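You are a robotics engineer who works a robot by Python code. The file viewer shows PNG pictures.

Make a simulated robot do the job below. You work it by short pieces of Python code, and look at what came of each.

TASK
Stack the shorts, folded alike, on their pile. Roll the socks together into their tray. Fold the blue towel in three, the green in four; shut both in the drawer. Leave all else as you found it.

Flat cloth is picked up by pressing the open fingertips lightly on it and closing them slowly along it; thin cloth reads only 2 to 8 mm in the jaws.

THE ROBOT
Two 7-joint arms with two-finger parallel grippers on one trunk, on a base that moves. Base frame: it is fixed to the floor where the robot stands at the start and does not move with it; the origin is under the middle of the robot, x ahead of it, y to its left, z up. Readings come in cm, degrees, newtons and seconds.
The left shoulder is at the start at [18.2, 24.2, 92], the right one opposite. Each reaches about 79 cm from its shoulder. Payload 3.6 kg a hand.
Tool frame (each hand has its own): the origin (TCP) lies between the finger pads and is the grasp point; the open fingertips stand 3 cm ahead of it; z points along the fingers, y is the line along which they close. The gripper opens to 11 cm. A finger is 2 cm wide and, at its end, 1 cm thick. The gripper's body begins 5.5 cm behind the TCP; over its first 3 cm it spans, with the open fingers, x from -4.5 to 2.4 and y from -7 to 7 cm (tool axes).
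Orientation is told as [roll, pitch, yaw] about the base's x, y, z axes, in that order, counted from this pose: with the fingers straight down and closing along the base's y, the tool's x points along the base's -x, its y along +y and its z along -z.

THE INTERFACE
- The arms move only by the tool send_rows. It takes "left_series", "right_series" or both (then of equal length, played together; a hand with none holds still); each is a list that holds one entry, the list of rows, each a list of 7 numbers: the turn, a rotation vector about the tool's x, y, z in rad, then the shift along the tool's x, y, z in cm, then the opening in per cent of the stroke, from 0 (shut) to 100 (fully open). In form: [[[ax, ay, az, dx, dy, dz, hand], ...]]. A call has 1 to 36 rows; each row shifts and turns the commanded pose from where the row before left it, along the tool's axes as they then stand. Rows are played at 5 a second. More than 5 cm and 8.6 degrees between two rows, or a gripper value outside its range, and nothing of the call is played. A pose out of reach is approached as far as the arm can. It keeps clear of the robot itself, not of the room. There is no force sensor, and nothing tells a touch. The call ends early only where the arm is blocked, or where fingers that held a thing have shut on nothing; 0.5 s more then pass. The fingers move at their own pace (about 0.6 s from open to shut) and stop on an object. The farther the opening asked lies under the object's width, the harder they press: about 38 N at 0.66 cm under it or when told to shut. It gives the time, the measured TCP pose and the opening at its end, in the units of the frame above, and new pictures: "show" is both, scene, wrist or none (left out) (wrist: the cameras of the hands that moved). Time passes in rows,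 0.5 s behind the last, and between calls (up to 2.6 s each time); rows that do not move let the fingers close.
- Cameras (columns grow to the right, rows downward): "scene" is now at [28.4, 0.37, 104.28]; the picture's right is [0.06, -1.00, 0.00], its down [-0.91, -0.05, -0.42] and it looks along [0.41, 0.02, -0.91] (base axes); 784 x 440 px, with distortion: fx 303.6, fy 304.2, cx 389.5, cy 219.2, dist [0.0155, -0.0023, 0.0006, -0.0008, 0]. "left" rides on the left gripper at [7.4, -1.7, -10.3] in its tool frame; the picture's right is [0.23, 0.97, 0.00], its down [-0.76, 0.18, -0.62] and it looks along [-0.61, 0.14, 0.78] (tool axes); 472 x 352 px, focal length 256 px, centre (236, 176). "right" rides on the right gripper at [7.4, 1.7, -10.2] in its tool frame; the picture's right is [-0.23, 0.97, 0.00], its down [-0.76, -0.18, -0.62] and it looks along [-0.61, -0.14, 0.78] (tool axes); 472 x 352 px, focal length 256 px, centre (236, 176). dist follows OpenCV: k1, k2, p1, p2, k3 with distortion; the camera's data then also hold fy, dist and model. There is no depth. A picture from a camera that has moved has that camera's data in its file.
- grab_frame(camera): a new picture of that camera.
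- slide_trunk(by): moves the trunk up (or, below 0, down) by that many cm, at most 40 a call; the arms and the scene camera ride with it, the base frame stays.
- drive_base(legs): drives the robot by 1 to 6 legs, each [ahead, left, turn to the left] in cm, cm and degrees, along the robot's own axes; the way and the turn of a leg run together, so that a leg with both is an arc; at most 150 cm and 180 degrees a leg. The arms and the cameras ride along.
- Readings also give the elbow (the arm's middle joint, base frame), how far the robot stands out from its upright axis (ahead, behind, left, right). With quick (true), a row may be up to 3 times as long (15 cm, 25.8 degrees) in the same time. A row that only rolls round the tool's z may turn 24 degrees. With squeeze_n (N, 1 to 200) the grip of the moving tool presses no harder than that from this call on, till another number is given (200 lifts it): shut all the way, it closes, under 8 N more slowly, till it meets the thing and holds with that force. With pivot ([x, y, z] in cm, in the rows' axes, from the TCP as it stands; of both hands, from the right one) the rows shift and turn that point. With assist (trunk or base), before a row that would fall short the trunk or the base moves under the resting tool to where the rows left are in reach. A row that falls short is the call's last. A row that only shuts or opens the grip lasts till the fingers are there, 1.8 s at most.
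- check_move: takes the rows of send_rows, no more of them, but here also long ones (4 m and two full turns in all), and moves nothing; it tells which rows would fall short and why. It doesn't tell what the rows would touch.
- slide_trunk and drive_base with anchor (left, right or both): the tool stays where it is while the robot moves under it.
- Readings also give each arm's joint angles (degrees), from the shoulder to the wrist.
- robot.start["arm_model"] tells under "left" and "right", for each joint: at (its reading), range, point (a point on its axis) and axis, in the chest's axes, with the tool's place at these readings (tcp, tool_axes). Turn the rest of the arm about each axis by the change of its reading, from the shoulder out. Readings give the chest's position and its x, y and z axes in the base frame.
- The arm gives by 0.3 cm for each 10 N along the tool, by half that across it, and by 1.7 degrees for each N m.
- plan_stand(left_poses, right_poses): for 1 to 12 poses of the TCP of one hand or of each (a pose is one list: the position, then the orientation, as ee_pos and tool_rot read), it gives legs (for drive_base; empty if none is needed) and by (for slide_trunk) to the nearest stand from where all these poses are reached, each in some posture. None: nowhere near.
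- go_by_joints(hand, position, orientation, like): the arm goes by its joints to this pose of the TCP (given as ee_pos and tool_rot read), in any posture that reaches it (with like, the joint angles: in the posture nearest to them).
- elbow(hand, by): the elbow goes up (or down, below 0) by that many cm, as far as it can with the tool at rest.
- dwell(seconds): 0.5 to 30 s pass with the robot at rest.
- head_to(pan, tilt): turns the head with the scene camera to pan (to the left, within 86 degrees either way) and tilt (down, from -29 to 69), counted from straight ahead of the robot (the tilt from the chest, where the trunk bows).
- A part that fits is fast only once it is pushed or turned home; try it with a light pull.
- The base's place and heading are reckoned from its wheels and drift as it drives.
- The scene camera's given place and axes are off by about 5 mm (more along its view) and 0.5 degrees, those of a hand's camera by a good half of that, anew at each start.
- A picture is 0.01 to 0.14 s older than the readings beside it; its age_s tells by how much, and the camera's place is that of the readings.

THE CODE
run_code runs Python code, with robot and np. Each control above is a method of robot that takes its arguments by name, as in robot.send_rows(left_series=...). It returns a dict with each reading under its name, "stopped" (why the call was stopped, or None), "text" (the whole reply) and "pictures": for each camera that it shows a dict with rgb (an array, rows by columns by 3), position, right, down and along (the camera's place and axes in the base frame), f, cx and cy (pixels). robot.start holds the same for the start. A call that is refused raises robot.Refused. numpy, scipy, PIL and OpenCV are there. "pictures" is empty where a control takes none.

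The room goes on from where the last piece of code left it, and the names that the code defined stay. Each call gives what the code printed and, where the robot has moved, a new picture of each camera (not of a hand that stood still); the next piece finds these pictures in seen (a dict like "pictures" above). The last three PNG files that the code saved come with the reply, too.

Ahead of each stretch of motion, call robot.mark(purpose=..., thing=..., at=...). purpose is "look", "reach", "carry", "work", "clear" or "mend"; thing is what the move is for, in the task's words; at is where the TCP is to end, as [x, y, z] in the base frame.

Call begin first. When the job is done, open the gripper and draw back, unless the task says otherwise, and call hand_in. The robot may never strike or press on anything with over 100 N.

Request:
begin()

```text
The code runs in /workdir/runs/start0.
time: 0.0
left_ee_pos: [50.36, 27.6, 87.62]
left_tool_rot: [-0.1, -0.2, 0.2]
left_grip_width: 11.02
left_joint angles: [139.3, 61.9, -86.8, 119.5, 158.2, -131.1, 108.3]
left_elbow: [34.2, 50.3, 98.6]
right_ee_pos: [44.65, -15.28, 90.27]
right_tool_rot: [-0.1, -0.4, -0.1]
right_grip_width: 11.02
right_joint angles: [138.4, 42.1, -76.1, 125.7, -106.9, 128.7, -137.2]
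right_elbow: [41.4, -42.98, 101.7]
trunk travel left (down, up): [-4.2, 72.1]
robot x, y, heading: [0.11, -0.16, 0.2]
stands out: [56.0, 27.0, 57.0, 50.0]
chest position: [16.53, 0.01, 92.86]
chest axes: [[0.8888, 0.0, -0.4582], [0.0, 1.0, -0.0001], [0.4582, 0.0, 0.8888]]
head pan, tilt: [3.4, 65.4]
at 0 s; pictures: scene, right, left
```

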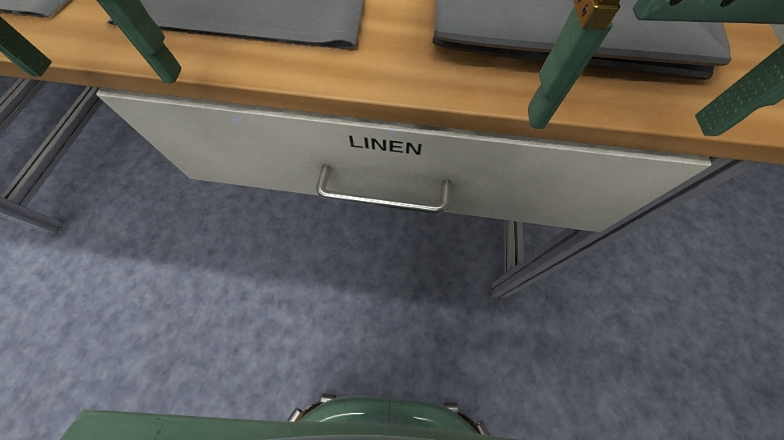

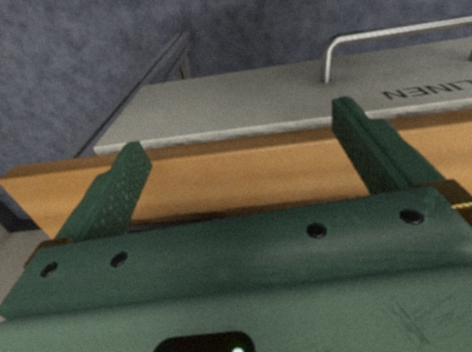

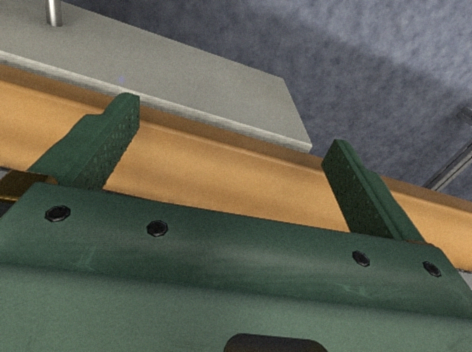

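```python
import json
s=robot.start
for k,v in s.items():
    if k not in('pictures',): print(k, ':', v)
for c,p in s['pictures'].items():
    print(c,{k:v for k,v in p.items() if k!='rgb'})
print([m for m in dir(robot) if not m.startswith('_')])
```

```text
stopped : None
text : time: 0.0
left_ee_pos: [50.36, 27.6, 87.62]
left_tool_rot: [-0.1, -0.2, 0.2]
left_grip_width: 11.02
left_joint angles: [139.3, 61.9, -86.8, 119.5, 158.2, -131.1, 108.3]
left_elbow: [34.2, 50.3, 98.6]
right_ee_pos: [44.65, -15.28, 90.27]
right_tool_rot: [-0.1, -0.4, -0.1]
right_grip_width: 11.02
right_joint angles: [138.4, 42.1, -76.1, 125.7, -106.9, 128.7, -137.2]
right_elbow: [41.4, -42.98, 101.7]
trunk travel left (down, up): [-4.2, 72.1]
robot x, y, heading: [0.11, -0.16, 0.2]
stands out: [56.0, 27.0, 57.0, 50.0]
chest position: [16.53, 0.01, 92.86]
chest axes: [[0.8888, 0.0, -0.4582], [0.0, 1.0, -0.0001], [0.4582, 0.0, 0.8888]]
head pan, tilt: [3.4, 65.4]
time : 0.0
left_ee_pos : [50.36, 27.6, 87.62]
left_tool_rot : [-0.1, -0.2, 0.2]
left_grip_width : 11.02
left_joint angles : [139.3, 61.9, -86.8, 119.5, 158.2, -131.1, 108.3]
left_elbow : [34.2, 50.3, 98.6]
right_ee_pos : [44.65, -15.28, 90.27]
right_tool_rot : [-0.1, -0.4, -0.1]
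right_grip_width : 11.02
right_joint angles : [138.4, 42.1, -76.1, 125.7, -106.9, 128.7, -137.2]
right_elbow : [41.4, -42.98, 101.7]
trunk travel left (down, up) : [-4.2, 72.1]
robot x, y, heading : [0.11, -0.16, 0.2]
stands out : [56.0, 27.0, 57.0, 50.0]
chest position : [16.53, 0.01, 92.86]
chest axes : [[0.8888, 0.0, -0.4582], [0.0, 1.0, -0.0001], [0.4582, 0.0, 0.8888]]
head pan, tilt : [3.4, 65.4]
arm_model : {'left': {'at': [139.26, 61.95, -86.8, 119.47, 158.2, -131.13, 108.35], 'range': [[-66.0, 170.0], [-23.0, 147.0], [-147.0, 147.0], [2.0, 144.0], [-164.0, 164.0], [-164.0, 164.0], [-172.0, 172.0]], 'point': [[1.92, 17.36, 0.0], [1.92, 24.17, 0.0], [4.78, 32.43, 3.34], [13.03, 50.33, 13.18], [17.46, 44.13, 19.13], [23.58, 27.62, 27.71], [26.12, 27.61, 22.83]], 'axis': [[0.0, -1.0, 0.0], [-0.7582, -0.0001, 0.652], [-0.3066, -0.8825, -0.3566], [0.7891, -0.0262, -0.6137], [-0.3125, 0.843, -0.4379], [-0.9608, 0.2699, 0.0631], [-0.462, 0.0011, 0.8869]], 'slides': [False, False, False, False, False, False, False], 'tcp': [32.35, 27.6, 10.86], 'tool_axes': [[-0.8869, -0.004, -0.462], [-0.003, 1.0, -0.0028], [0.462, -0.0011, -0.8869]]}, 'right': {'at': [138.35, 42.11, -76.09, 125.72, -106.87, 128.69, -137.25], 'range': [[-66.0, 170.0], [-23.0, 147.0], [-147.0, 147.0], [2.0, 144.0], [-164.0, 164.0], [-164.0, 164.0], [-172.0, 172.0]], 'point': [[1.92, -17.37, 0.0], [1.92, -24.18, 0.0], [6.53, -30.45, 5.19], [18.02, -43.0, 19.19], [18.85, -34.36, 23.46], [17.23, -15.25, 27.39], [19.8, -15.26, 22.53]], 'axis': [[0.0, -1.0, 0.0], [0.7478, 0.0001, -0.6639], [0.4925, -0.6706, 0.5547], [-0.8329, -0.1784, 0.5239], [-0.0826, 0.9761, 0.201], [-0.2854, 0.6359, -0.7171], [0.4657, -0.0023, -0.8849]], 'slides': [False, False, False, False, False, False, False], 'tcp': [26.08, -15.29, 10.58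], 'tool_axes': [[-0.8849, 0.002, -0.4657], [0.0028, 1.0, -0.0011], [0.4657, -0.0023, -0.8849]]}}
scene {'position': array([ 28.4 ,   0.37, 104.28]), 'right': array([ 0.0594, -0.9982,  0.    ]), 'down': array([-0.9082, -0.054 , -0.4151]), 'along': array([ 0.4144,  0.0246, -0.9098]), 'f': 303.6, 'cx': 389.5, 'cy': 219.2, 'fy': 304.2, 'dist': array([ 0.0155, -0.0023,  0.0006, -0.0008,  0.    ]), 'model': 'radial', 'age_s': 0.125}
right {'position': array([ 37.24, -13.46, 100.46]), 'right': array([ 0.23  ,  0.9732, -0.    ]), 'down': array([ 0.7573, -0.179 ,  0.628 ]), 'along': array([ 0.6112, -0.1445, -0.7782]), 'f': 256.4, 'cx': 236.0, 'cy': 176.0, 'age_s': 0.111}
left {'position': array([42.87, 25.98, 97.82]), 'right': array([-2.301e-01,  9.731e-01, -7.000e-04]), 'down': array([0.7599, 0.1801, 0.6246]), 'along': array([ 0.608 ,  0.1431, -0.7809]), 'f': 256.4, 'cx': 236.0, 'cy': 176.0, 'age_s': 0.123}
['Refused', 'start']
at 0 s; pictures: none, as the robot has not moved
```

```python
from PIL import Image
import cv2
robot.mark(purpose="look", thing="table with shorts, socks and towels", at=[50.4,27.6,87.6])
r=robot.head_to(pan=10,tilt=30)
print(r['text'])
P0=r['pictures']['scene']
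print({k:v for k,v in P0.items() if k!='rgb'})
```

```text
time: 1.4
left_ee_pos: [50.33, 27.6, 87.66]
left_tool_rot: [-0.1, -0.2, 0.2]
left_grip_width: 11.02
left_joint angles: [139.4, 61.9, -86.8, 119.5, 158.3, -131.2, 108.4]
left_elbow: [34.2, 50.3, 98.6]
right_ee_pos: [44.62, -15.28, 90.31]
right_tool_rot: [-0.1, -0.4, -0.1]
right_grip_width: 11.02
right_joint angles: [138.4, 42.1, -76.1, 125.7, -106.8, 128.8, -137.3]
right_elbow: [41.4, -42.98, 101.7]
trunk travel left (down, up): [-4.2, 72.1]
robot x, y, heading: [0.11, -0.16, 0.2]
stands out: [56.0, 27.0, 57.0, 50.0]
chest position: [16.53, 0.01, 92.86]
chest axes: [[0.8888, 0.0, -0.4582], [0.0, 1.0, -0.0001], [0.4582, 0.0, 0.8888]]
head pan, tilt: [9.9, 30.0]
{'position': array([ 31.47,   1.62, 109.23]), 'right': array([ 1.721e-01, -9.851e-01, -1.000e-04]), 'down': array([-0.4932, -0.0861, -0.8656]), 'along': array([ 0.8527,  0.149 , -0.5007]), 'f': 303.6, 'cx': 389.5, 'cy': 219.2, 'fy': 304.2, 'dist': array([ 0.0155, -0.0023,  0.0006, -0.0008,  0.    ]), 'model': 'radial', 'age_s': 0.109}
at 1 s; pictures: scene
```

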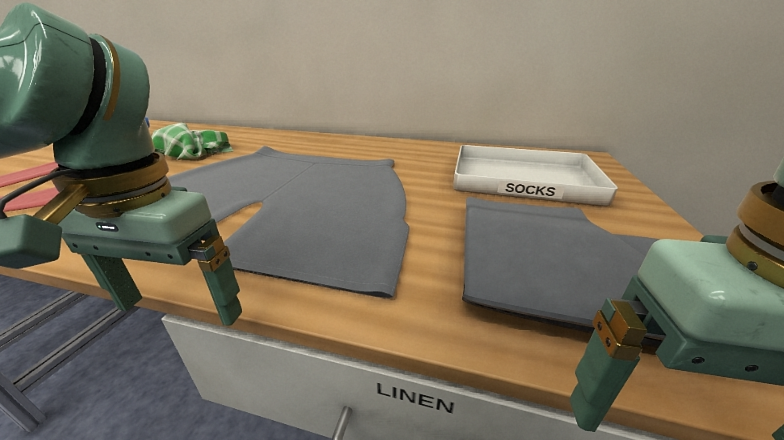

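```python
robot.mark(purpose="look", thing="table with shorts, socks and towels", at=[50.4,27.6,117])
r=robot.slide_trunk(by=30)
print(r['text'])
r=robot.head_to(pan=25,tilt=42)
print(r['text'])
P1=r['pictures']['scene']
print({k:v for k,v in P1.items() if k!='rgb'})
```

```text
time: 5.5
left_ee_pos: [50.37, 27.63, 117.55]
left_tool_rot: [0.0, -0.3, 0.3]
left_grip_width: 11.02
left_joint angles: [122.6, 46.8, -102.8, 90.5, 147.6, -118.4, 83.0]
left_elbow: [27.3, 44.98, 132.49]
right_ee_pos: [44.63, -15.29, 120.22]
right_tool_rot: [-0.1, -0.6, -0.2]
right_grip_width: 11.02
right_joint angles: [126.4, 35.6, -98.7, 101.1, -103.5, 115.4, -153.7]
right_elbow: [29.7, -39.99, 135.89]
trunk travel left (down, up): [-34.2, 42.1]
robot x, y, heading: [0.11, -0.16, 0.2]
stands out: [56.0, 27.0, 52.0, 47.0]
chest position: [4.12, 0.0, 122.95]
chest axes: [[0.9937, 0.0, -0.1124], [0.0, 1.0, -0.0001], [0.1124, 0.0001, 0.9937]]
head pan, tilt: [9.9, 30.0]
time: 6.7
left_ee_pos: [50.32, 27.62, 117.62]
left_tool_rot: [0.0, -0.4, 0.3]
left_grip_width: 11.02
left_joint angles: [122.6, 46.8, -102.8, 90.6, 147.6, -118.5, 83.1]
left_elbow: [27.3, 44.98, 132.49]
right_ee_pos: [44.6, -15.27, 120.3]
right_tool_rot: [-0.1, -0.6, -0.2]
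right_grip_width: 11.02
right_joint angles: [126.4, 35.6, -98.7, 101.1, -103.5, 115.4, -153.7]
right_elbow: [29.7, -39.99, 135.89]
trunk travel left (down, up): [-34.2, 42.1]
robot x, y, heading: [0.11, -0.16, 0.2]
stands out: [55.0, 27.0, 52.0, 47.0]
chest position: [4.09, 0.0, 122.96]
chest axes: [[0.9937, 0.0, -0.1122], [0.0, 1.0, -0.0001], [0.1122, 0.0001, 0.9937]]
head pan, tilt: [25.0, 42.0]
{'position': array([ 14.08,   3.66, 138.88]), 'right': array([ 4.233e-01, -9.060e-01, -2.000e-04]), 'down': array([-0.6061, -0.283 , -0.7434]), 'along': array([ 0.6734,  0.3148, -0.6689]), 'f': 303.6, 'cx': 389.5, 'cy': 219.2, 'fy': 304.2, 'dist': array([ 0.0155, -0.0023,  0.0006, -0.0008,  0.    ]), 'model': 'radial', 'age_s': 0.111}
at 7 s; pictures: scene, right, left
```

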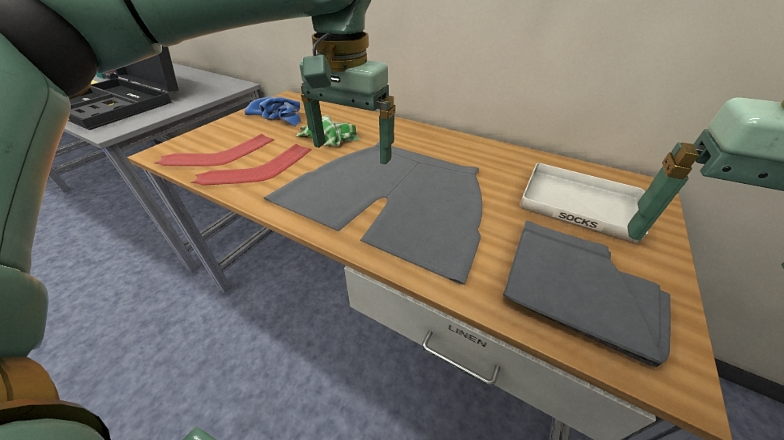

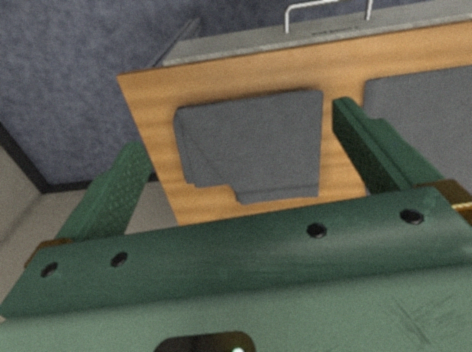

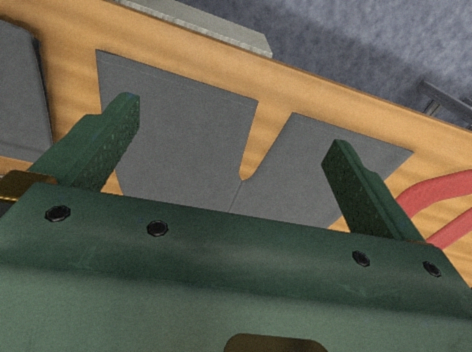

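```python
import cv2, numpy as np
from PIL import Image, ImageDraw
from scipy.spatial.transform import Rotation as Rot
np.set_printoptions(precision=2, suppress=True, linewidth=160)
def Kof(P):
    return np.array([[P['f'],0,P['cx']],[0,P.get('fy',P['f']),P['cy']],[0,0,1.]])
def Rof(P): return np.array([P['right'],P['down'],P['along']],float)
def ray(P,u,v):
    d=np.array(P.get('dist',np.zeros(5)),float)
    p=cv2.undistortPoints(np.array([[[u,v]]],float),Kof(P),d)[0,0]
    w=Rof(P).T@np.array([p[0],p[1],1.]); return w/np.linalg.norm(w)
def onz(P,u,v,z):
    w=ray(P,u,v); o=np.array(P['position'],float); return o+w*(z-o[2])/w[2]
def proj(P,X):
    X=np.atleast_2d(np.array(X,float)); c=(X-np.array(P['position']))@Rof(P).T
    d=np.array(P.get('dist',np.zeros(5)),float)
    x=c[:,0]/c[:,2]; y=c[:,1]/c[:,2]; r2=x*x+y*y
    k=1+d[0]*r2+d[1]*r2**2+d[4]*r2**3
    xd=x*k+2*d[2]*x*y+d[3]*(r2+2*x*x); yd=y*k+d[2]*(r2+2*y*y)+2*d[3]*x*y
    u=P['f']*xd+P['cx']; v=P.get('fy',P['f'])*yd+P['cy']
    bad=(c[:,2]<=0.1)|(r2>4.5)
    u[bad]=-1e4; v[bad]=-1e4
    return np.stack([u,v],1)
def tri(*obs):
    A=np.zeros((3,3)); b=np.zeros(3); L=[]
    for P,u,v in obs:
        w=ray(P,u,v); o=np.array(P['position'],float); M=np.eye(3)-np.outer(w,w); A+=M; b+=M@o; L.append((M,o))
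    X=np.linalg.solve(A,b); return X,[float(np.linalg.norm(M@(X-o))) for M,o in L]
def zoom(P,box,s,name,grid=20):
    im=Image.fromarray(np.asarray(P['rgb']).astype(np.uint8)).crop(box)
    im=im.resize((im.width*s,im.height*s),Image.BICUBIC); d=ImageDraw.Draw(im)
    if grid:
        for u in range((box[0]//grid+1)*grid,box[2],grid):
            x=(u-box[0]+.5)*s; d.line([(x,0),(x,8)],fill=(255,255,0)); d.text((x+2,8),str(u),fill=(255,255,0))
        for v in range((box[1]//grid+1)*grid,box[3],grid):
            y=(v-box[1]+.5)*s; d.line([(0,y),(8,y)],fill=(255,255,0)); d.text((10,y-5),str(v),fill=(255,255,0))
    im.save(name)
def topv(P,z,xr,yr,s=10,name=None,grid=5,pts=None,gain=1.0):
    # picture: up = +x, left = +y
    xs=np.arange(xr[1],xr[0],-1/s); ys=np.arange(yr[1],yr[0],-1/s)
    Y,X=np.meshgrid(ys,xs); uv=proj(P,np.stack([X.ravel(),Y.ravel(),np.full(X.size,z)],1)).astype(np.float32)
    img=cv2.remap(np.asarray(P['rgb']).astype(np.uint8),uv[:,0].reshape(X.shape),uv[:,1].reshape(X.shape),cv2.INTER_CUBIC)
    if name:
        im=Image.fromarray(np.clip(img*float(gain),0,255).astype(np.uint8)); d=ImageDraw.Draw(im,'RGBA')
        if grid:
            for x in range(int(np.ceil(xr[0]/grid))*grid,int(xr[1])+1,grid):
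                yy=(xr[1]-x)*s; d.line([(0,yy),(im.width,yy)],fill=(255,255,255,70 if x%10==0 else 30)); d.text((2,yy-10),str(x),fill=(255,255,0))
            for y in range(int(np.ceil(yr[0]/grid))*grid,int(yr[1])+1,grid):
                xx=(yr[1]-y)*s; d.line([(xx,0),(xx,im.height)],fill=(255,255,255,70 if y%10==0 else 30)); d.text((xx+2,2),str(y),fill=(255,255,0))
        if pts is not None:
            for p in pts:
                xx=(yr[1]-p[1])*s; yy=(xr[1]-p[0])*s; d.ellipse([xx-3,yy-3,xx+3,yy+3],outline=(255,0,0))
        im.save(name)
    return img
S0=robot.start['pictures']['scene']
A1=dict(seen)
zoom(P1,(420,140,784,440),4,'a.png')
zoom(P0,(380,120,784,380),4,'b.png')
zoom(P1,(120,70,500,300),4,'c.png')
```

```text
at 7 s; pictures: a.png, b.png, c.png
```

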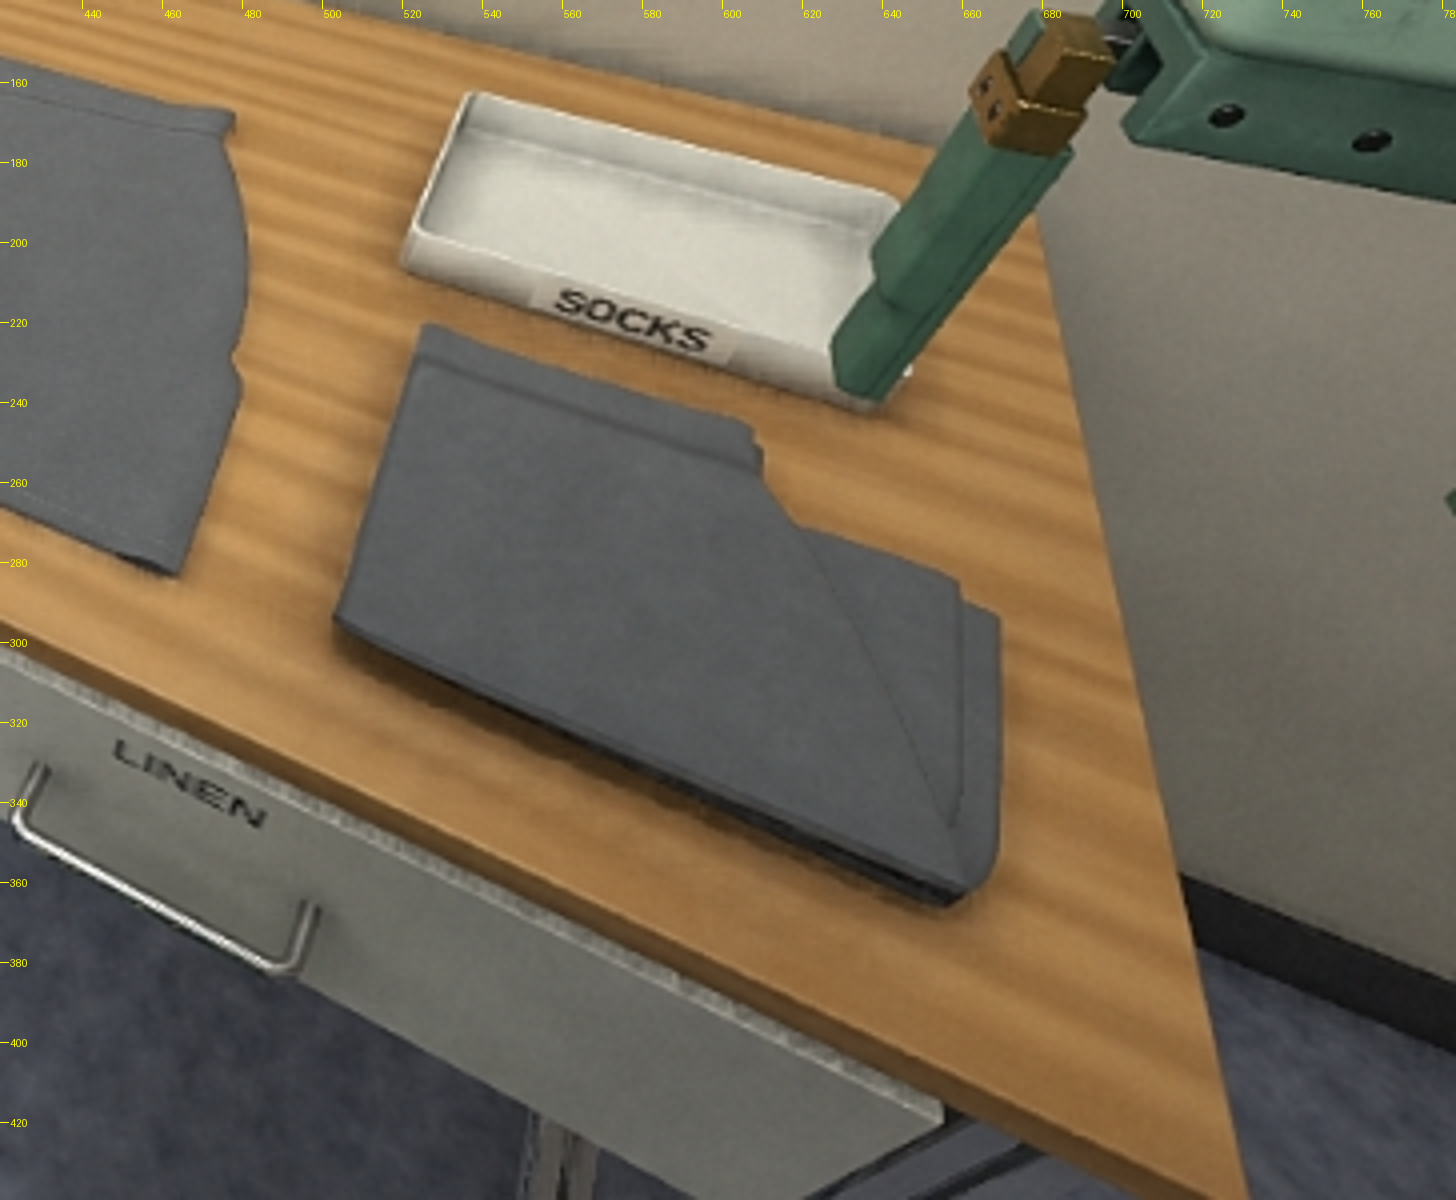

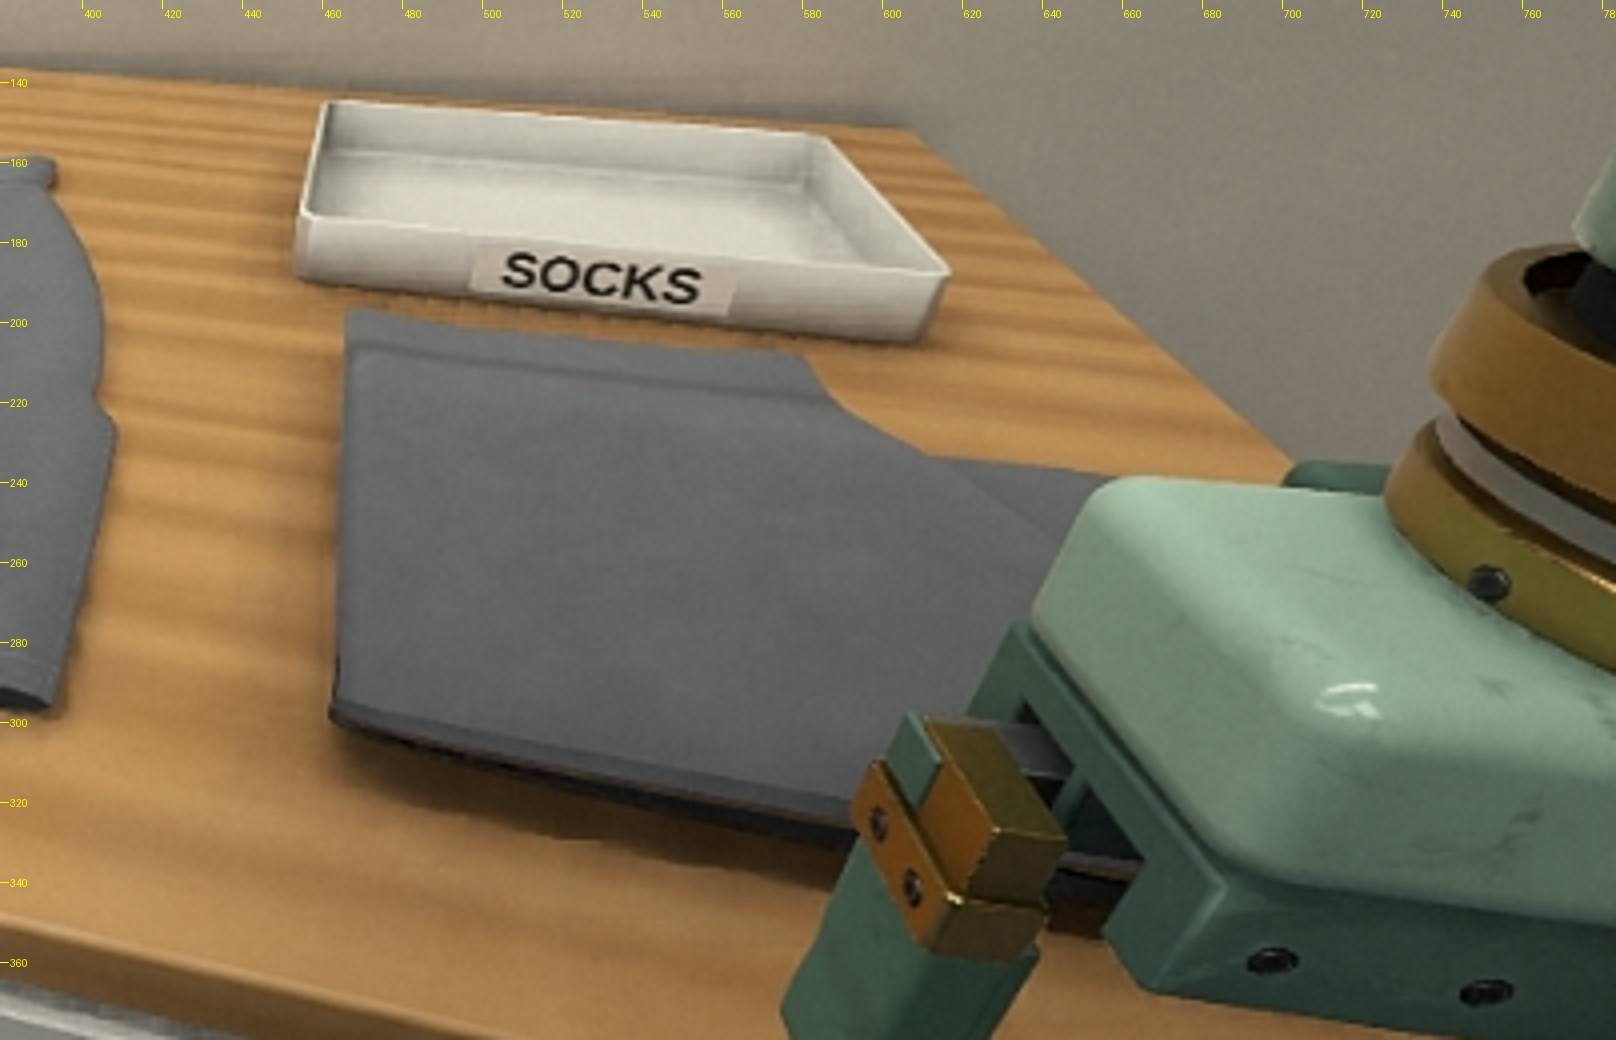

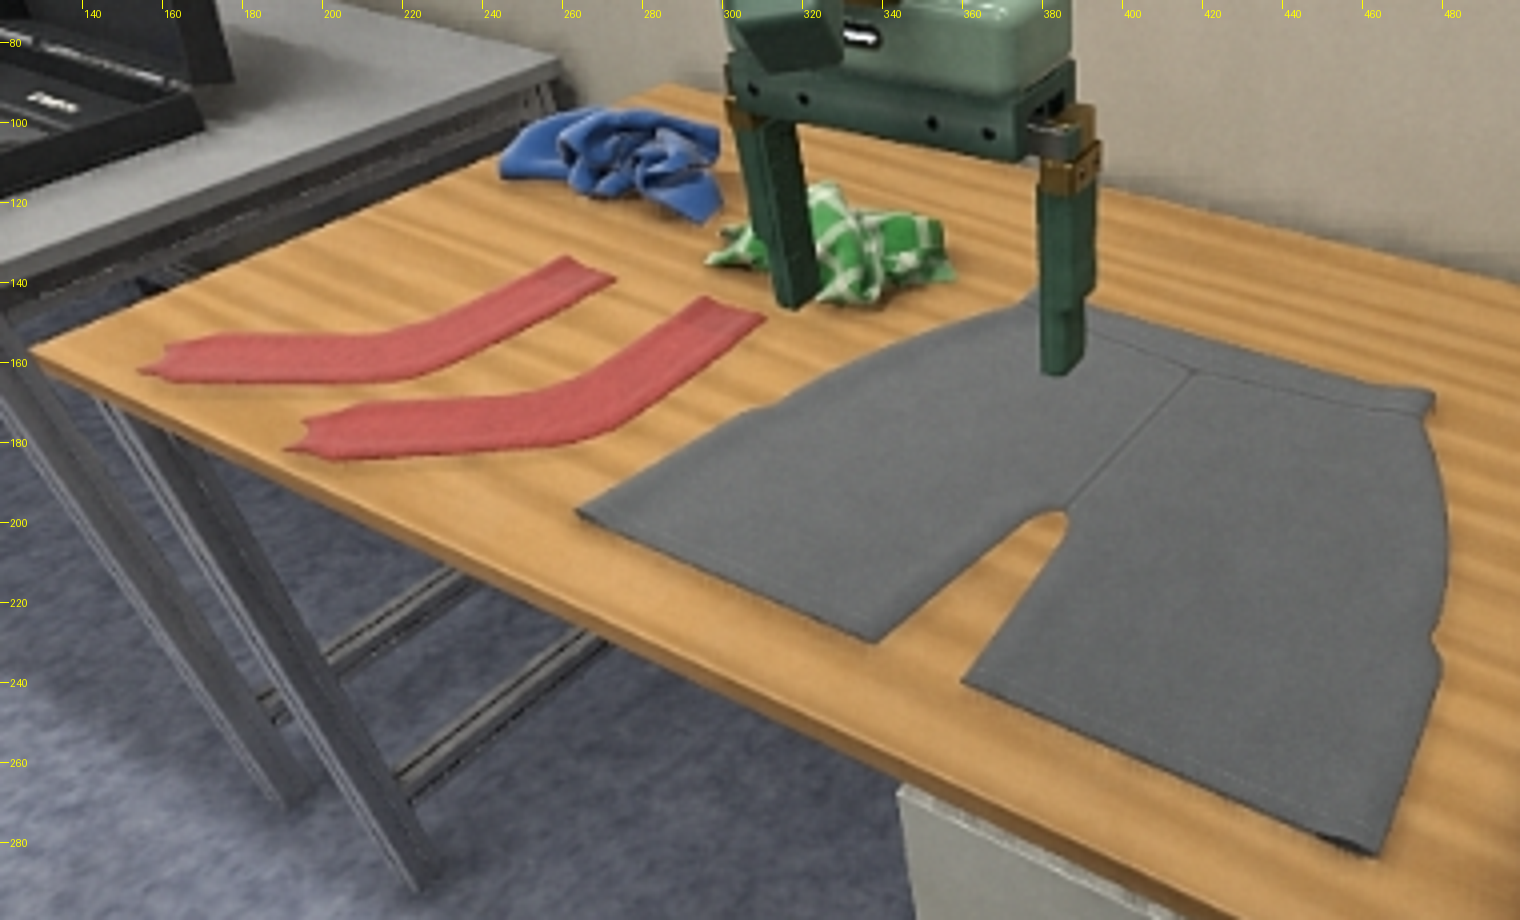

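```python
PL=A1['left']; PR=A1['right']
print('shorts near right', tri((P0,393.5,297),(P1,464,283),(S0,357,48),(PL,96,49)))
print('shorts near right', tri((P0,393.5,297),(P1,464,283)))
print('shorts inner', tri((S0,108,22),(P1,359.5,239.5),(PL,258,101)))
print('waist right', tri((P0,393,160),(P1,478,167.5)))
print('tray bottom L', tri((P0,453.5,188.5),(P1,520,206)))
print('tray top far L', tri((P0,461,144.5),(P1,537,162.3)))
print('pile far L', tri((P0,466,197),(P1,525.5,220.3)))
print('pile near L', tri((P0,462.5,295),(P1,503,293),(S0,434,32)))
print('handle', tri((P1,422.5,344.5),(S0,319,193)), tri((P1,491,382),(S0,443,209)))
print('drawer corner', tri((P1,655,416),(S0,711,159)), tri((P1,344,267),(S0,98,92),(P0,162,319)))
```

```text
shorts near right (array([58.23,  5.86, 82.43]), [0.2160806277102065, 0.2969086746811047, 0.29696225602697796, 0.4225226332990684])
shorts near right (array([58.97,  5.95, 81.99]), [0.028827087287871547, 0.028827087287865448])
shorts inner (array([60.73, 34.12, 81.97]), [0.30599855614266935, 0.13945954369988828, 0.3853246564119374])
waist right (array([106.99,  13.88,  82.83]), [0.0013758203659786476, 0.0013758203659814355])
tray bottom L (array([92.01, -1.7 , 82.57]), [0.09683717558437757, 0.09683717558437789])
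tray top far L (array([112.73,  -3.38,  86.13]), [0.06017824668203225, 0.06017824668203298])
pile far L (array([83.19, -3.6 , 84.95]), [0.06765510199723689, 0.06765510199723519])
pile near L (array([58.01, -2.21, 84.5 ]), [0.10657309291235045, 0.045644028111300895, 0.08550456113393434])
handle (array([47.74, 10.86, 69.08]), [0.05218988061506709, 0.05218988061505961]) (array([45.62, -5.21, 70.51]), [0.0796305532019483, 0.0796305532019575])
drawer corner (array([ 48.15, -30.13,  79.25]), [0.02174382498264403, 0.02174382498266716]) (array([53.6 , 34.73, 78.74]), [0.08341172242149429, 0.186741987112962, 0.11440741161458873])
at 7 s; pictures: none, as the robot has not moved
```

```python
topv(P1,82.2,(40,135),(-50,160),7,'a.png')
topv(P1,84.7,(45,100),(-45,10),16,'b.png',gain=1.6)
topv(PR,84.7,(45,100),(-45,10),16,'c.png',gain=1.6)
```

```text
at 7 s; pictures: a.png, b.png, c.png
```

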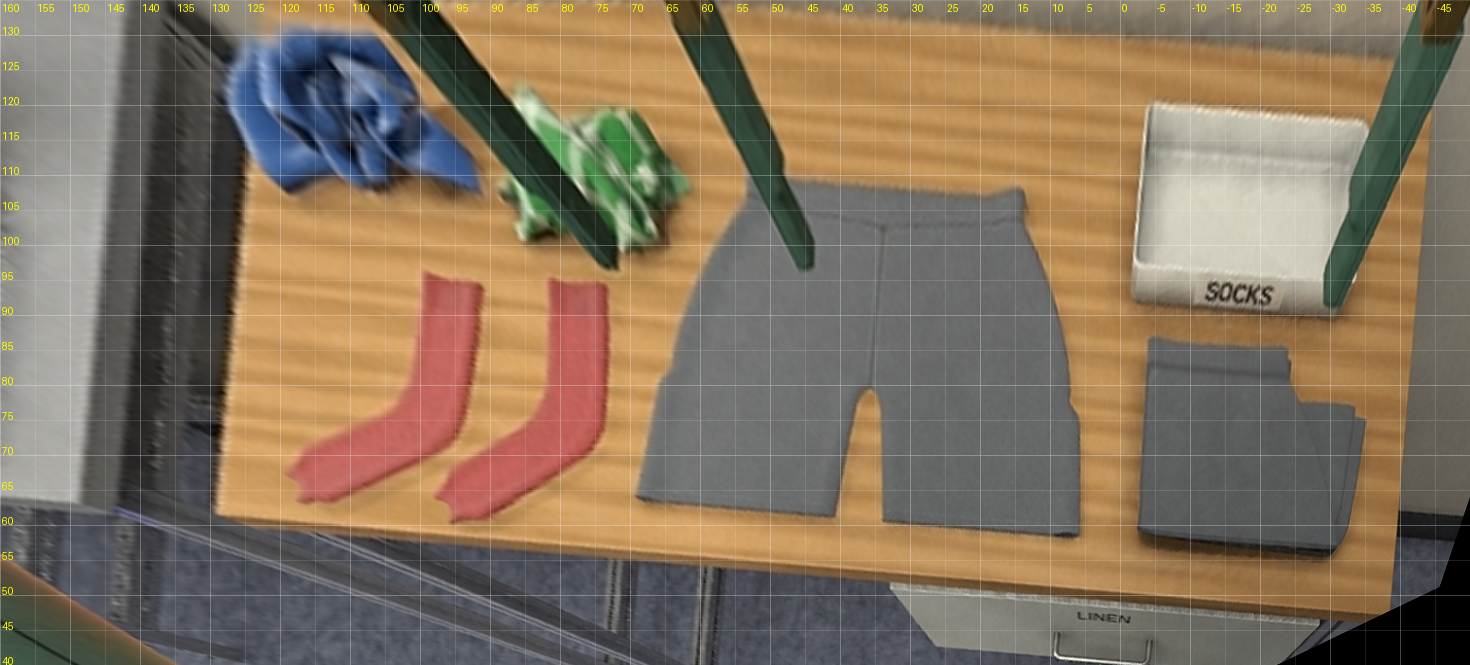

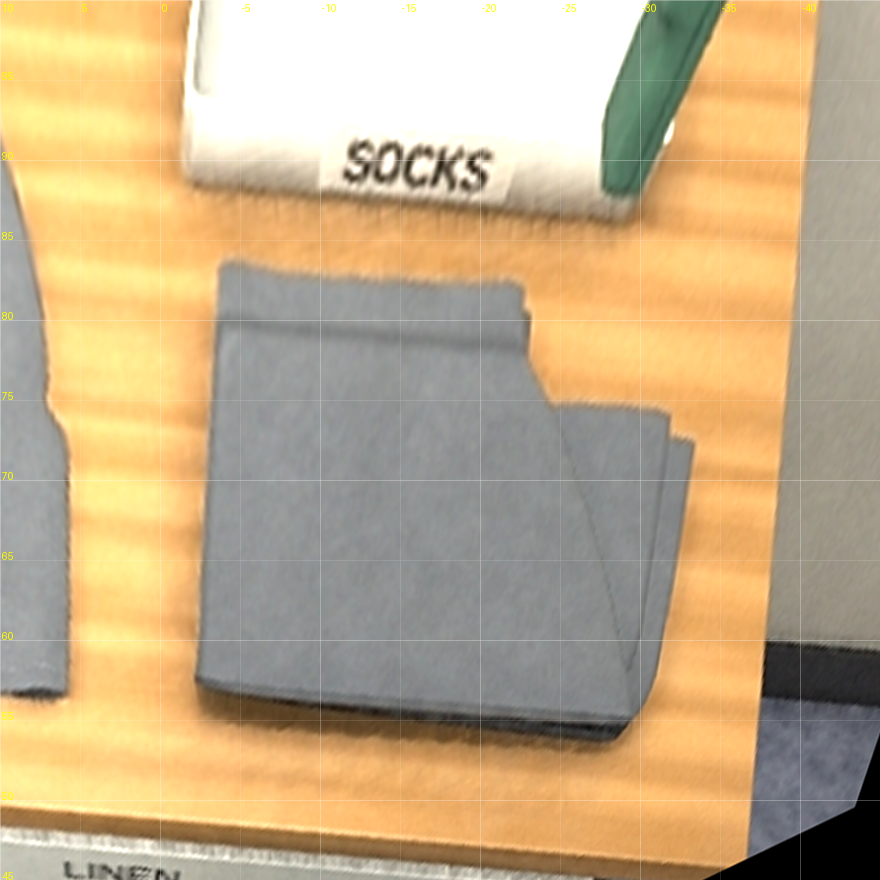

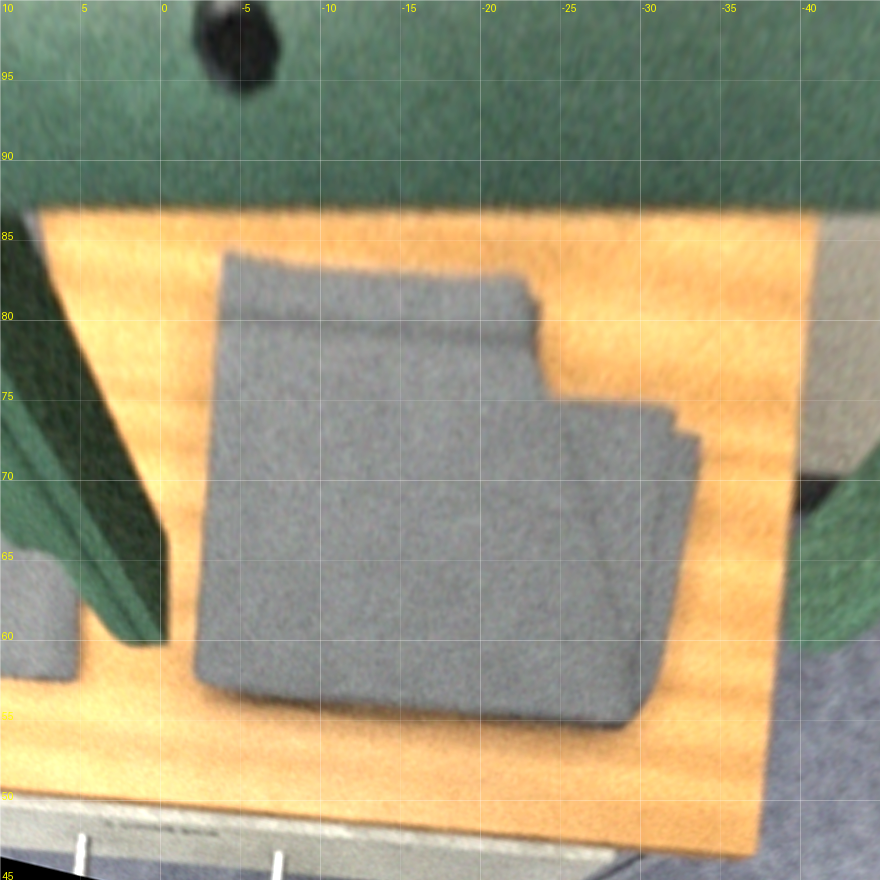

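```python
import os
print(os.getcwd())
R0=np.diag([-1.,1,-1])
def Rrpy(rpy): return Rot.from_euler('xyz',rpy,degrees=True).as_matrix()@R0
def rpyR(R): return Rot.from_matrix(R@R0.T).as_euler('xyz',degrees=True)
for tl in (0,-20,-35):
    for L,Rr in [([[105,51,85,0,tl,-5],[104,16,85,0,tl,-5]],[[66,67,85,0,0,-5],[61,8,85,0,0,-5]]),
                 ([[66,67,85,0,0,-5],[61,8,85,0,0,-5]],[[105,51,85,0,tl,-5],[104,16,85,0,tl,-5]]),
                 ([[105,51,85,0,tl,-5]],None)]:
        try:
            kw={'left_poses':L}
            if Rr: kw['right_poses']=Rr
            r=robot.plan_stand(**kw); print(tl,r['text'] if isinstance(r,dict) else r)
        except Exception as e: print('ERR',e)
print(Rrpy([0,-20,0]))
```

```text
/workdir/runs/start0
0 legs: None
by: None
0 legs: None
by: None
0 legs: [[37.5, 45.0, 0.0], [0.0, 0.0, -30.0]]
by: -10.0
-20 legs: None
by: None
-20 legs: None
by: None
-20 legs: [[30.0, 37.5, 0.0], [0.0, 0.0, -30.0]]
by: -20.0
-35 legs: None
by: None
-35 legs: None
by: None
-35 legs: [[30.0, 22.5, 0.0], [0.0, 0.0, -30.0]]
by: -10.0
[[-0.94  0.    0.34]
 [ 0.    1.    0.  ]
 [-0.34  0.   -0.94]]
at 7 s; pictures: scene
```

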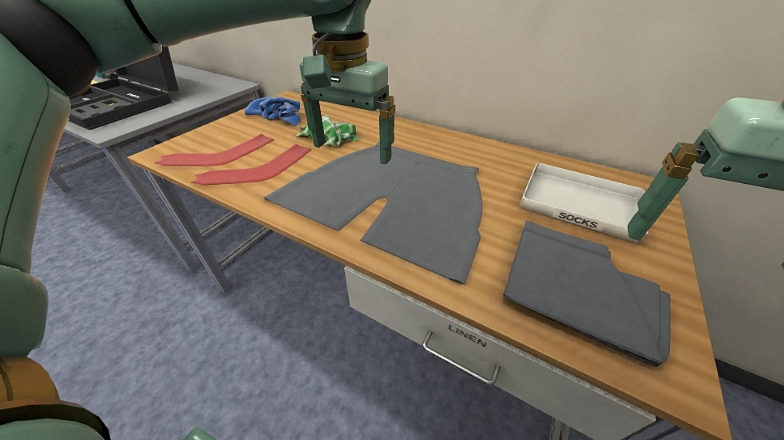

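```python
for x in (100,104,108,112,116,120):
    for z in (85,):
        r=robot.plan_stand(left_poses=[[x,60,z,0,0,-5]],right_poses=[[x-3,20,z,0,0,-5]]); print(x,z,r['text'].replace('\n',' '))
for x in (100,104,108,112,116,120,124):
    r=robot.plan_stand(left_poses=[[x,60,85,0,-35,-5]],right_poses=[[x-3,20,85,0,-35,-5]]); print('tilt',x,r['text'].replace('\n',' '))
for x in (104,108,112,116,120,124):
    r=robot.plan_stand(left_poses=[[x,60,85,0,0,-5]]); print('one',x,r['text'].replace('\n',' '))
```

```text
100 85 legs: [[37.5, 45.0, 0.0]] by: -10.0
104 85 legs: None by: None
108 85 legs: None by: None
112 85 legs: None by: None
116 85 legs: None by: None
120 85 legs: None by: None
tilt 100 legs: [[30.0, 37.5, 0.0]] by: -20.0
tilt 104 legs: [[37.5, 45.0, 0.0]] by: -10.0
tilt 108 legs: [[37.5, 45.0, 0.0]] by: -10.0
tilt 112 legs: [[37.5, 45.0, 0.0]] by: -10.0
tilt 116 legs: None by: None
tilt 120 legs: None by: None
tilt 124 legs: None by: None
one 104 legs: [[37.5, 45.0, 0.0], [0.0, 0.0, -30.0]] by: -10.0
one 108 legs: [[37.5, 45.0, 0.0], [0.0, 0.0, -60.0]] by: -10.0
one 112 legs: [[45.0, 52.5, 0.0], [0.0, 0.0, -60.0]] by: 0.0
one 116 legs: [[45.0, 52.5, 0.0], [0.0, 0.0, -60.0]] by: 0.0
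one 120 legs: [[45.0, 52.5, 0.0], [0.0, 0.0, -60.0]] by: 0.0
one 124 legs: [[45.0, 67.5, 0.0], [0.0, 0.0, -90.0]] by: -10.0
at 7 s; pictures: scene
```

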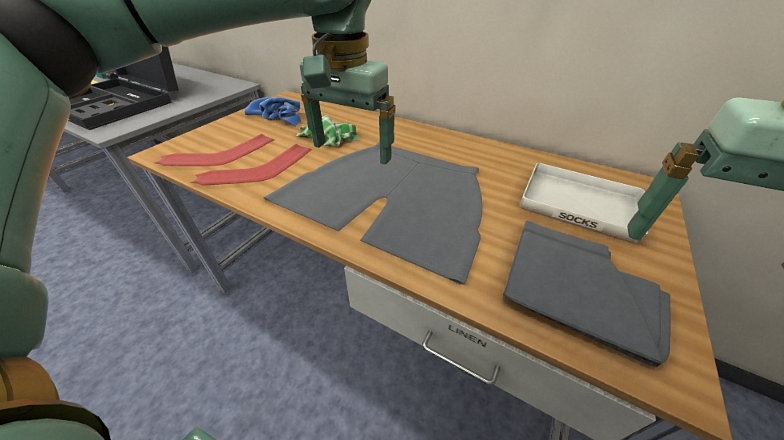

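```python
AM=robot.start['arm_model']
def fk(h,q):
    m=AM[h]; R=np.eye(3); t=np.zeros(3); pts=[]; axs=[]
    for i in range(7):
        p=R@np.array(m['point'][i])+t; a=R@np.array(m['axis'][i]); a/=np.linalg.norm(a)
        pts.append(p); axs.append(a)
        Ri=Rot.from_rotvec(a*np.radians(q[i]-m['at'][i])).as_matrix()
        R=Ri@R; t=Ri@(t-p)+p
    return R@np.array(m['tcp'])+t, R@np.array(m['tool_axes']).T, np.array(pts), np.array(axs)
def chest_of(bx,by,hd,zc):
    # chest pose from the base place and chest height
    pit=np.radians(np.clip(np.interp(zc,[88.6,92.86,122.95,131.4],[30,27.27,6.45,0]),0,40))
    Rz=Rot.from_euler('z',hd,degrees=True).as_matrix()
    return np.array([bx,by,0])+Rz@np.array([35.75*np.sin(pit),0,zc]), Rz@Rot.from_euler('y',pit).as_matrix()
def ik(h,ch,pos,R,q0,n=60,elb=None):
    c,Rc=ch; p=Rc.T@(np.array(pos)-c); Rt=Rc.T@R; q=np.array(q0,float); rg=np.array(AM[h]['range'])
    for it in range(n):
        t,Rn,pts,axs=fk(h,q)
        e=np.r_[p-t,20*Rot.from_matrix(Rt@Rn.T).as_rotvec()]
        if np.linalg.norm(e)<0.03: break
        J=np.vstack([np.cross(axs,t-pts).T,20*axs.T])
        dq=J.T@np.linalg.solve(J@J.T+2*np.eye(6),e)
        m=np.abs(dq).max()
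        if m>0.3: dq*=0.3/m
        q=np.clip(q+np.degrees(dq),rg[:,0]+2,rg[:,1]-2)
    t,Rn,pts,axs=fk(h,q)
    return q,np.linalg.norm(p-t),np.degrees(np.linalg.norm(Rot.from_matrix(Rt@Rn.T).as_rotvec())),pts@Rc.T+c
t,Rn,_,_=fk('left',r0q:=[122.6,46.8,-102.8,90.6,147.6,-118.5,83.1]); c,Rc=chest_of(0.11,-0.16,0.2,122.96); print(Rc@t+c, rpyR(Rc@Rn))
# table edges from P1
for nm,(u,v),z in [('FL',(127.5,157),82.),('leg',(224,292),0),('leg2',(192,271),0),('BR',(678,180),82)]:
    print(nm,onz(P1,u,v,z))
print('FR',onz(PR,118,74,82),'BR',onz(P0,607,152,82),'foot',onz(S0,497,295,0),'footL',onz(S0,55,230,0))
def segd(a,b,c,d):
    s=np.linspace(0,1,9)[:,None]; A=a+s*(b-a); B=c+s*(d-c)
    return np.linalg.norm(A[:,None]-B[None],axis=2).min()
def srs(S,W,side,Rc,sw):
    d=np.linalg.norm(W-S); a,b=31.3,28.9
    if d>58.6 or d<23: return None
    n=(W-S)/d; x=(a*a-b*b+d*d)/(2*d); r=np.sqrt(a*a-x*x)
    o=np.cross([0,0,1.],n)*side; o/=np.linalg.norm(o); up=np.cross(n,o)*side
    return S+n*x+r*(np.cos(sw)*o+np.sin(sw)*up)
def clear2(st,L,Rr):
    c,Rc=chest_of(*st); caps={}
    for side,(p,R) in ((1,L),(-1,Rr)):
        S=c+Rc@np.array([1.92,24.17*side,0]); W=np.array(p)-19*R[:,2]
        E=srs(S,W,side,Rc,np.radians(25))
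        if E is None: return -99
        caps[side]=[(S,E,6),(E,W,4.5),(W,np.array(p)-7*R[:,2],6.5)]
    m=min(segd(a,b,c_,d)-r1-r2 for a,b,r1 in caps[1] for c_,d,r2 in caps[-1])
    for side in (1,-1):
        for a,b,r1 in caps[side][1:]:
            m=min(m,segd(a,b,c+Rc@np.array([0,14,-2.]),c+Rc@np.array([0,-14,-2.]))-r1-11, segd(a,b,c,c+Rc@np.array([0,0,-30.]))-r1-11)
    return m
res=[]
for un in (11,14):
  for hd in range(-70,1,10):
    for zc in (113,118,123,128):
        for bv in range(30,90,4):
            st=(-16,bv,hd,zc)
            a=clear2(st,([51,55.5,85],Rrpy([0,-25,0])),([un,66.5,85],Rrpy([0,0,0])))
            b=clear2(st,([51,21,86],Rrpy([0,-30,0])),([un,10,86],Rrpy([0,0,0])))
            res.append((min(a,b),a,b,un,st))
res.sort(key=lambda x:-x[0]); [print(x) for x in res[:8]]
res.sort(key=lambda x:-x[1]); [print(x) for x in res[:12]]
```

```text
[ 50.16  27.64 117.62] [ 0.   -0.34  0.48]
FL [ 61.87 129.29  82.  ]
leg [ 63.39 124.91   0.  ]
leg2 [ 66.19 152.58   0.  ]
BR [128.   -46.06  82.  ]
FR [ 46.93 -37.97  82.  ] BR [126.51 -45.18  82.  ] foot [ 49.99 -34.79   0.  ] footL [ 64.4 124.9   0. ]
(np.float64(-3.02345267805131), np.float64(-3.02345267805131), np.float64(16.62189316196825), 14, (-16, 54, -40, 113))
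(np.float64(-3.042428086310938), np.float64(-3.042428086310938), np.float64(12.45777391012664), 11, (-16, 42, -20, 113))
(np.float64(-3.2980641114051252), np.float64(-3.2980641114051252), np.float64(16.62189316196825), 14, (-16, 66, -60, 113))
(np.float64(-3.640186361040266), np.float64(-3.640186361040266), np.float64(18.621991797126505), 11, (-16, 62, -60, 118))
(np.float64(-3.873275657310117), np.float64(-3.873275657310117), np.float64(16.62189316196825), 14, (-16, 50, -40, 118))
(np.float64(-4.143829282887932), np.float64(-4.143829282887932), np.float64(16.62189316196825), 14, (-16, 46, -30, 113))
(np.float64(-4.252506809371372), np.float64(-4.252506809371372), np.float64(19.426170826957986), 11, (-16, 50, -40, 118))
(np.float64(-4.412435817404591), np.float64(-4.412435817404591), np.float64(16.62189316196825), 14, (-16, 58, -50, 113))
(-99, np.float64(13.736445673507504), -99, 11, (-16, 86, -60, 123))
(-99, np.float64(13.368472770800093), -99, 14, (-16, 86, -60, 123))
(-99, np.float64(12.665801915132889), -99, 14, (-16, 86, -50, 118))
(-99, np.float64(12.199417634156685), -99, 14, (-16, 78, -50, 123))
(-99, np.float64(12.14814744936907), -99, 14, (-16, 82, -50, 123))
(-99, np.float64(11.837537646091679), -99, 11, (-16, 82, -60, 128))
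(-99, np.float64(11.82046631125321), -99, 14, (-16, 82, -60, 123))
(-99, np.float64(11.75607706159008), -99, 11, (-16, 82, -50, 123))
(-99, np.float64(11.62984471412343), -99, 11, (-16, 86, -50, 118))
(-99, np.float64(11.353661330929178), -99, 11, (-16, 78, -50, 128))
(-99, np.float64(11.32474699442728), -99, 14, (-16, 86, -60, 118))
(-99, np.float64(11.322675599619945), -99, 11, (-16, 86, -70, 123))
at 7 s; pictures: none, as the robot has not moved
```

```python
from scipy.interpolate import PchipInterpolator
from scipy.spatial.transform import Slerp
TB=dict(x=47.0,y=-38.0,th=-5.0)
def RT(): return Rot.from_euler('z',TB['th'],degrees=True).as_matrix()
def t2b(p): return RT()@np.array(p,float)+np.array([TB['x'],TB['y'],0])
def b2t(p): return RT().T@(np.array(p,float)-np.array([TB['x'],TB['y'],0]))
def PT(P):
    Q=dict(P); Q['position']=b2t(P['position'])
    for k in('right','down','along'): Q[k]=RT().T@np.array(P[k],float)
    return Q
ST={}; CMD={}; GR={'left':100.,'right':100.}
def upd(r):
    for k,v in r.items():
        if k not in('pictures','text'): ST[k]=v
    return r
def meas(h): return b2t(ST[h+'_ee_pos']), RT().T@Rrpy(ST[h+'_tool_rot'])
def sync(hs=('left','right')):
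    for h in hs: CMD[h]=meas(h)
def base():
    x,y,hd=ST['robot x, y, heading']; p=b2t([x,y,0]); return p[0],p[1],hd-TB['th']
def chest(): return b2t(ST['chest position']), RT().T@np.array(ST['chest axes']).T
def status():
    print('t',ST['time'],'stopped',ST.get('stopped'),'base',np.array(base()),'chest z',ST['chest position'][2])
    for h in('left','right'):
        p,R=meas(h); print(' ',h,p,rpyR(R),'grip',ST[h+'_grip_width'],'err',p-CMD[h][0],'q',ST[h+'_joint angles'])
def mark(purpose,thing,at): robot.mark(purpose=purpose,thing=thing,at=[float(round(x,1)) for x in t2b(at)])
def toR(o): 
    o=np.array(o,float); return o if o.shape==(3,3) else Rrpy(o)
def traj(h,wps,start=None):
    # wps: (n rows, pos, orientation, grip); None keeps the value. Smooth through the points.
    p,R=start if start else CMD[h]; g=GR[h]; ts=[0]; ps=[np.array(p)]; Rs=[R]; gs=[g]
    for w in wps:
        ts.append(ts[-1]+w[0]); ps.append(ps[-1] if w[1] is None else np.array(w[1],float))
        Rs.append(Rs[-1] if len(w)<3 or w[2] is None else toR(w[2])); gs.append(gs[-1] if len(w)<4 or w[3] is None else w[3])
    k=np.arange(1,ts[-1]+1)
    P=PchipInterpolator(ts,np.array(ps))(k); RR=Slerp(ts,Rot.from_matrix(np.array(Rs)))(k).as_matrix(); G=np.interp(k,ts,gs)
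    return [(P[i],RR[i],G[i]) for i in range(len(k))]
def rows_of(start,tr):
    p,R=start; out=[]
    for P,RR,g in tr:
        out.append([float(x) for x in np.r_[Rot.from_matrix(R.T@RR).as_rotvec(),R.T@(P-p),np.clip(g,0,100)]]); p,R=P,RR
    return out
def prep(left,right,raw=False):
    T={h:(w if raw else traj(h,w)) for h,w in(('left',left),('right',right)) if w}
    n=max(len(t) for t in T.values())
    for h in T: T[h]=T[h]+[T[h][-1]]*(n-len(T[h]))
    return T,{h:rows_of(CMD[h],T[h]) for h in T},n
def check(left=None,right=None,raw=False):
    T,RW,n=prep(left,right,raw)
    for h in RW:
        a=np.array(RW[h]); print(h,'rows',n,'max step',np.linalg.norm(a[:,3:6],axis=1).max().round(2),'max turn',np.degrees(np.linalg.norm(a[:,:3],axis=1).max()).round(1))
    if n>36:
        idx=np.unique(np.linspace(0,n-1,36).round().astype(int)); RW={h:rows_of(CMD[h],[T[h][i] for i in idx]) for h in T}
    r=robot.check_move(**{h+'_series':[RW[h]] for h in RW}); print(r['text']); return r
def move(left=None,right=None,raw=False,quiet=False,**kw):
    T,RW,n=prep(left,right,raw)
    nch=int(np.ceil(n/36)); cuts=np.linspace(0,n,nch+1).round().astype(int)
    for a,b in zip(cuts[:-1],cuts[1:]):
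        r=upd(robot.send_rows(**{h+'_series':[RW[h][a:b]] for h in RW},**kw))
        for h in T: CMD[h]=(T[h][b-1][0],T[h][b-1][1]); GR[h]=float(T[h][b-1][2])
        extra=[l for l in r['text'].split('\n') if l.split(':')[0] not in ST]
        if extra: print('NOTE',extra)
        if r['stopped']:
            print('STOPPED',r['stopped']); status(); sync(list(T)); raise RuntimeError('stopped')
    if not quiet: status()
    return r
def leg_to(u,v,hd,frm=None):
    bu,bv,bh=frm if frm else base(); a=np.radians(bh); d=np.array([[np.cos(a),np.sin(a)],[-np.sin(a),np.cos(a)]])@np.array([u-bu,v-bv]); th=np.radians(hd-bh)
    if abs(th)>1e-3:
        V=np.array([[np.sin(th),-(1-np.cos(th))],[1-np.cos(th),np.sin(th)]])/th; d=np.linalg.solve(V,d)
    return [float(d[0]),float(d[1]),float(hd-bh)]
def drive(*stands,**kw):
    legs=[]; frm=None
    for s in stands: legs.append(leg_to(*s,frm=frm)); frm=s
    r=upd(robot.drive_base(legs=legs,**kw)); sync()
    extra=[l for l in r['text'].split('\n') if l.split(':')[0] not in ST]
    if extra: print('NOTE',extra)
    status(); return r
def cam(c):
    r=robot.grab_frame(camera=c); return PT(r['pictures'][c])
r=robot.grab_frame(camera='scene'); print(r['text']); upd(r)
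topv(PT(P1),82.2,(-8,85),(-5,175),8,'a.png')
```

```text
taken
at 7 s; pictures: a.png
```

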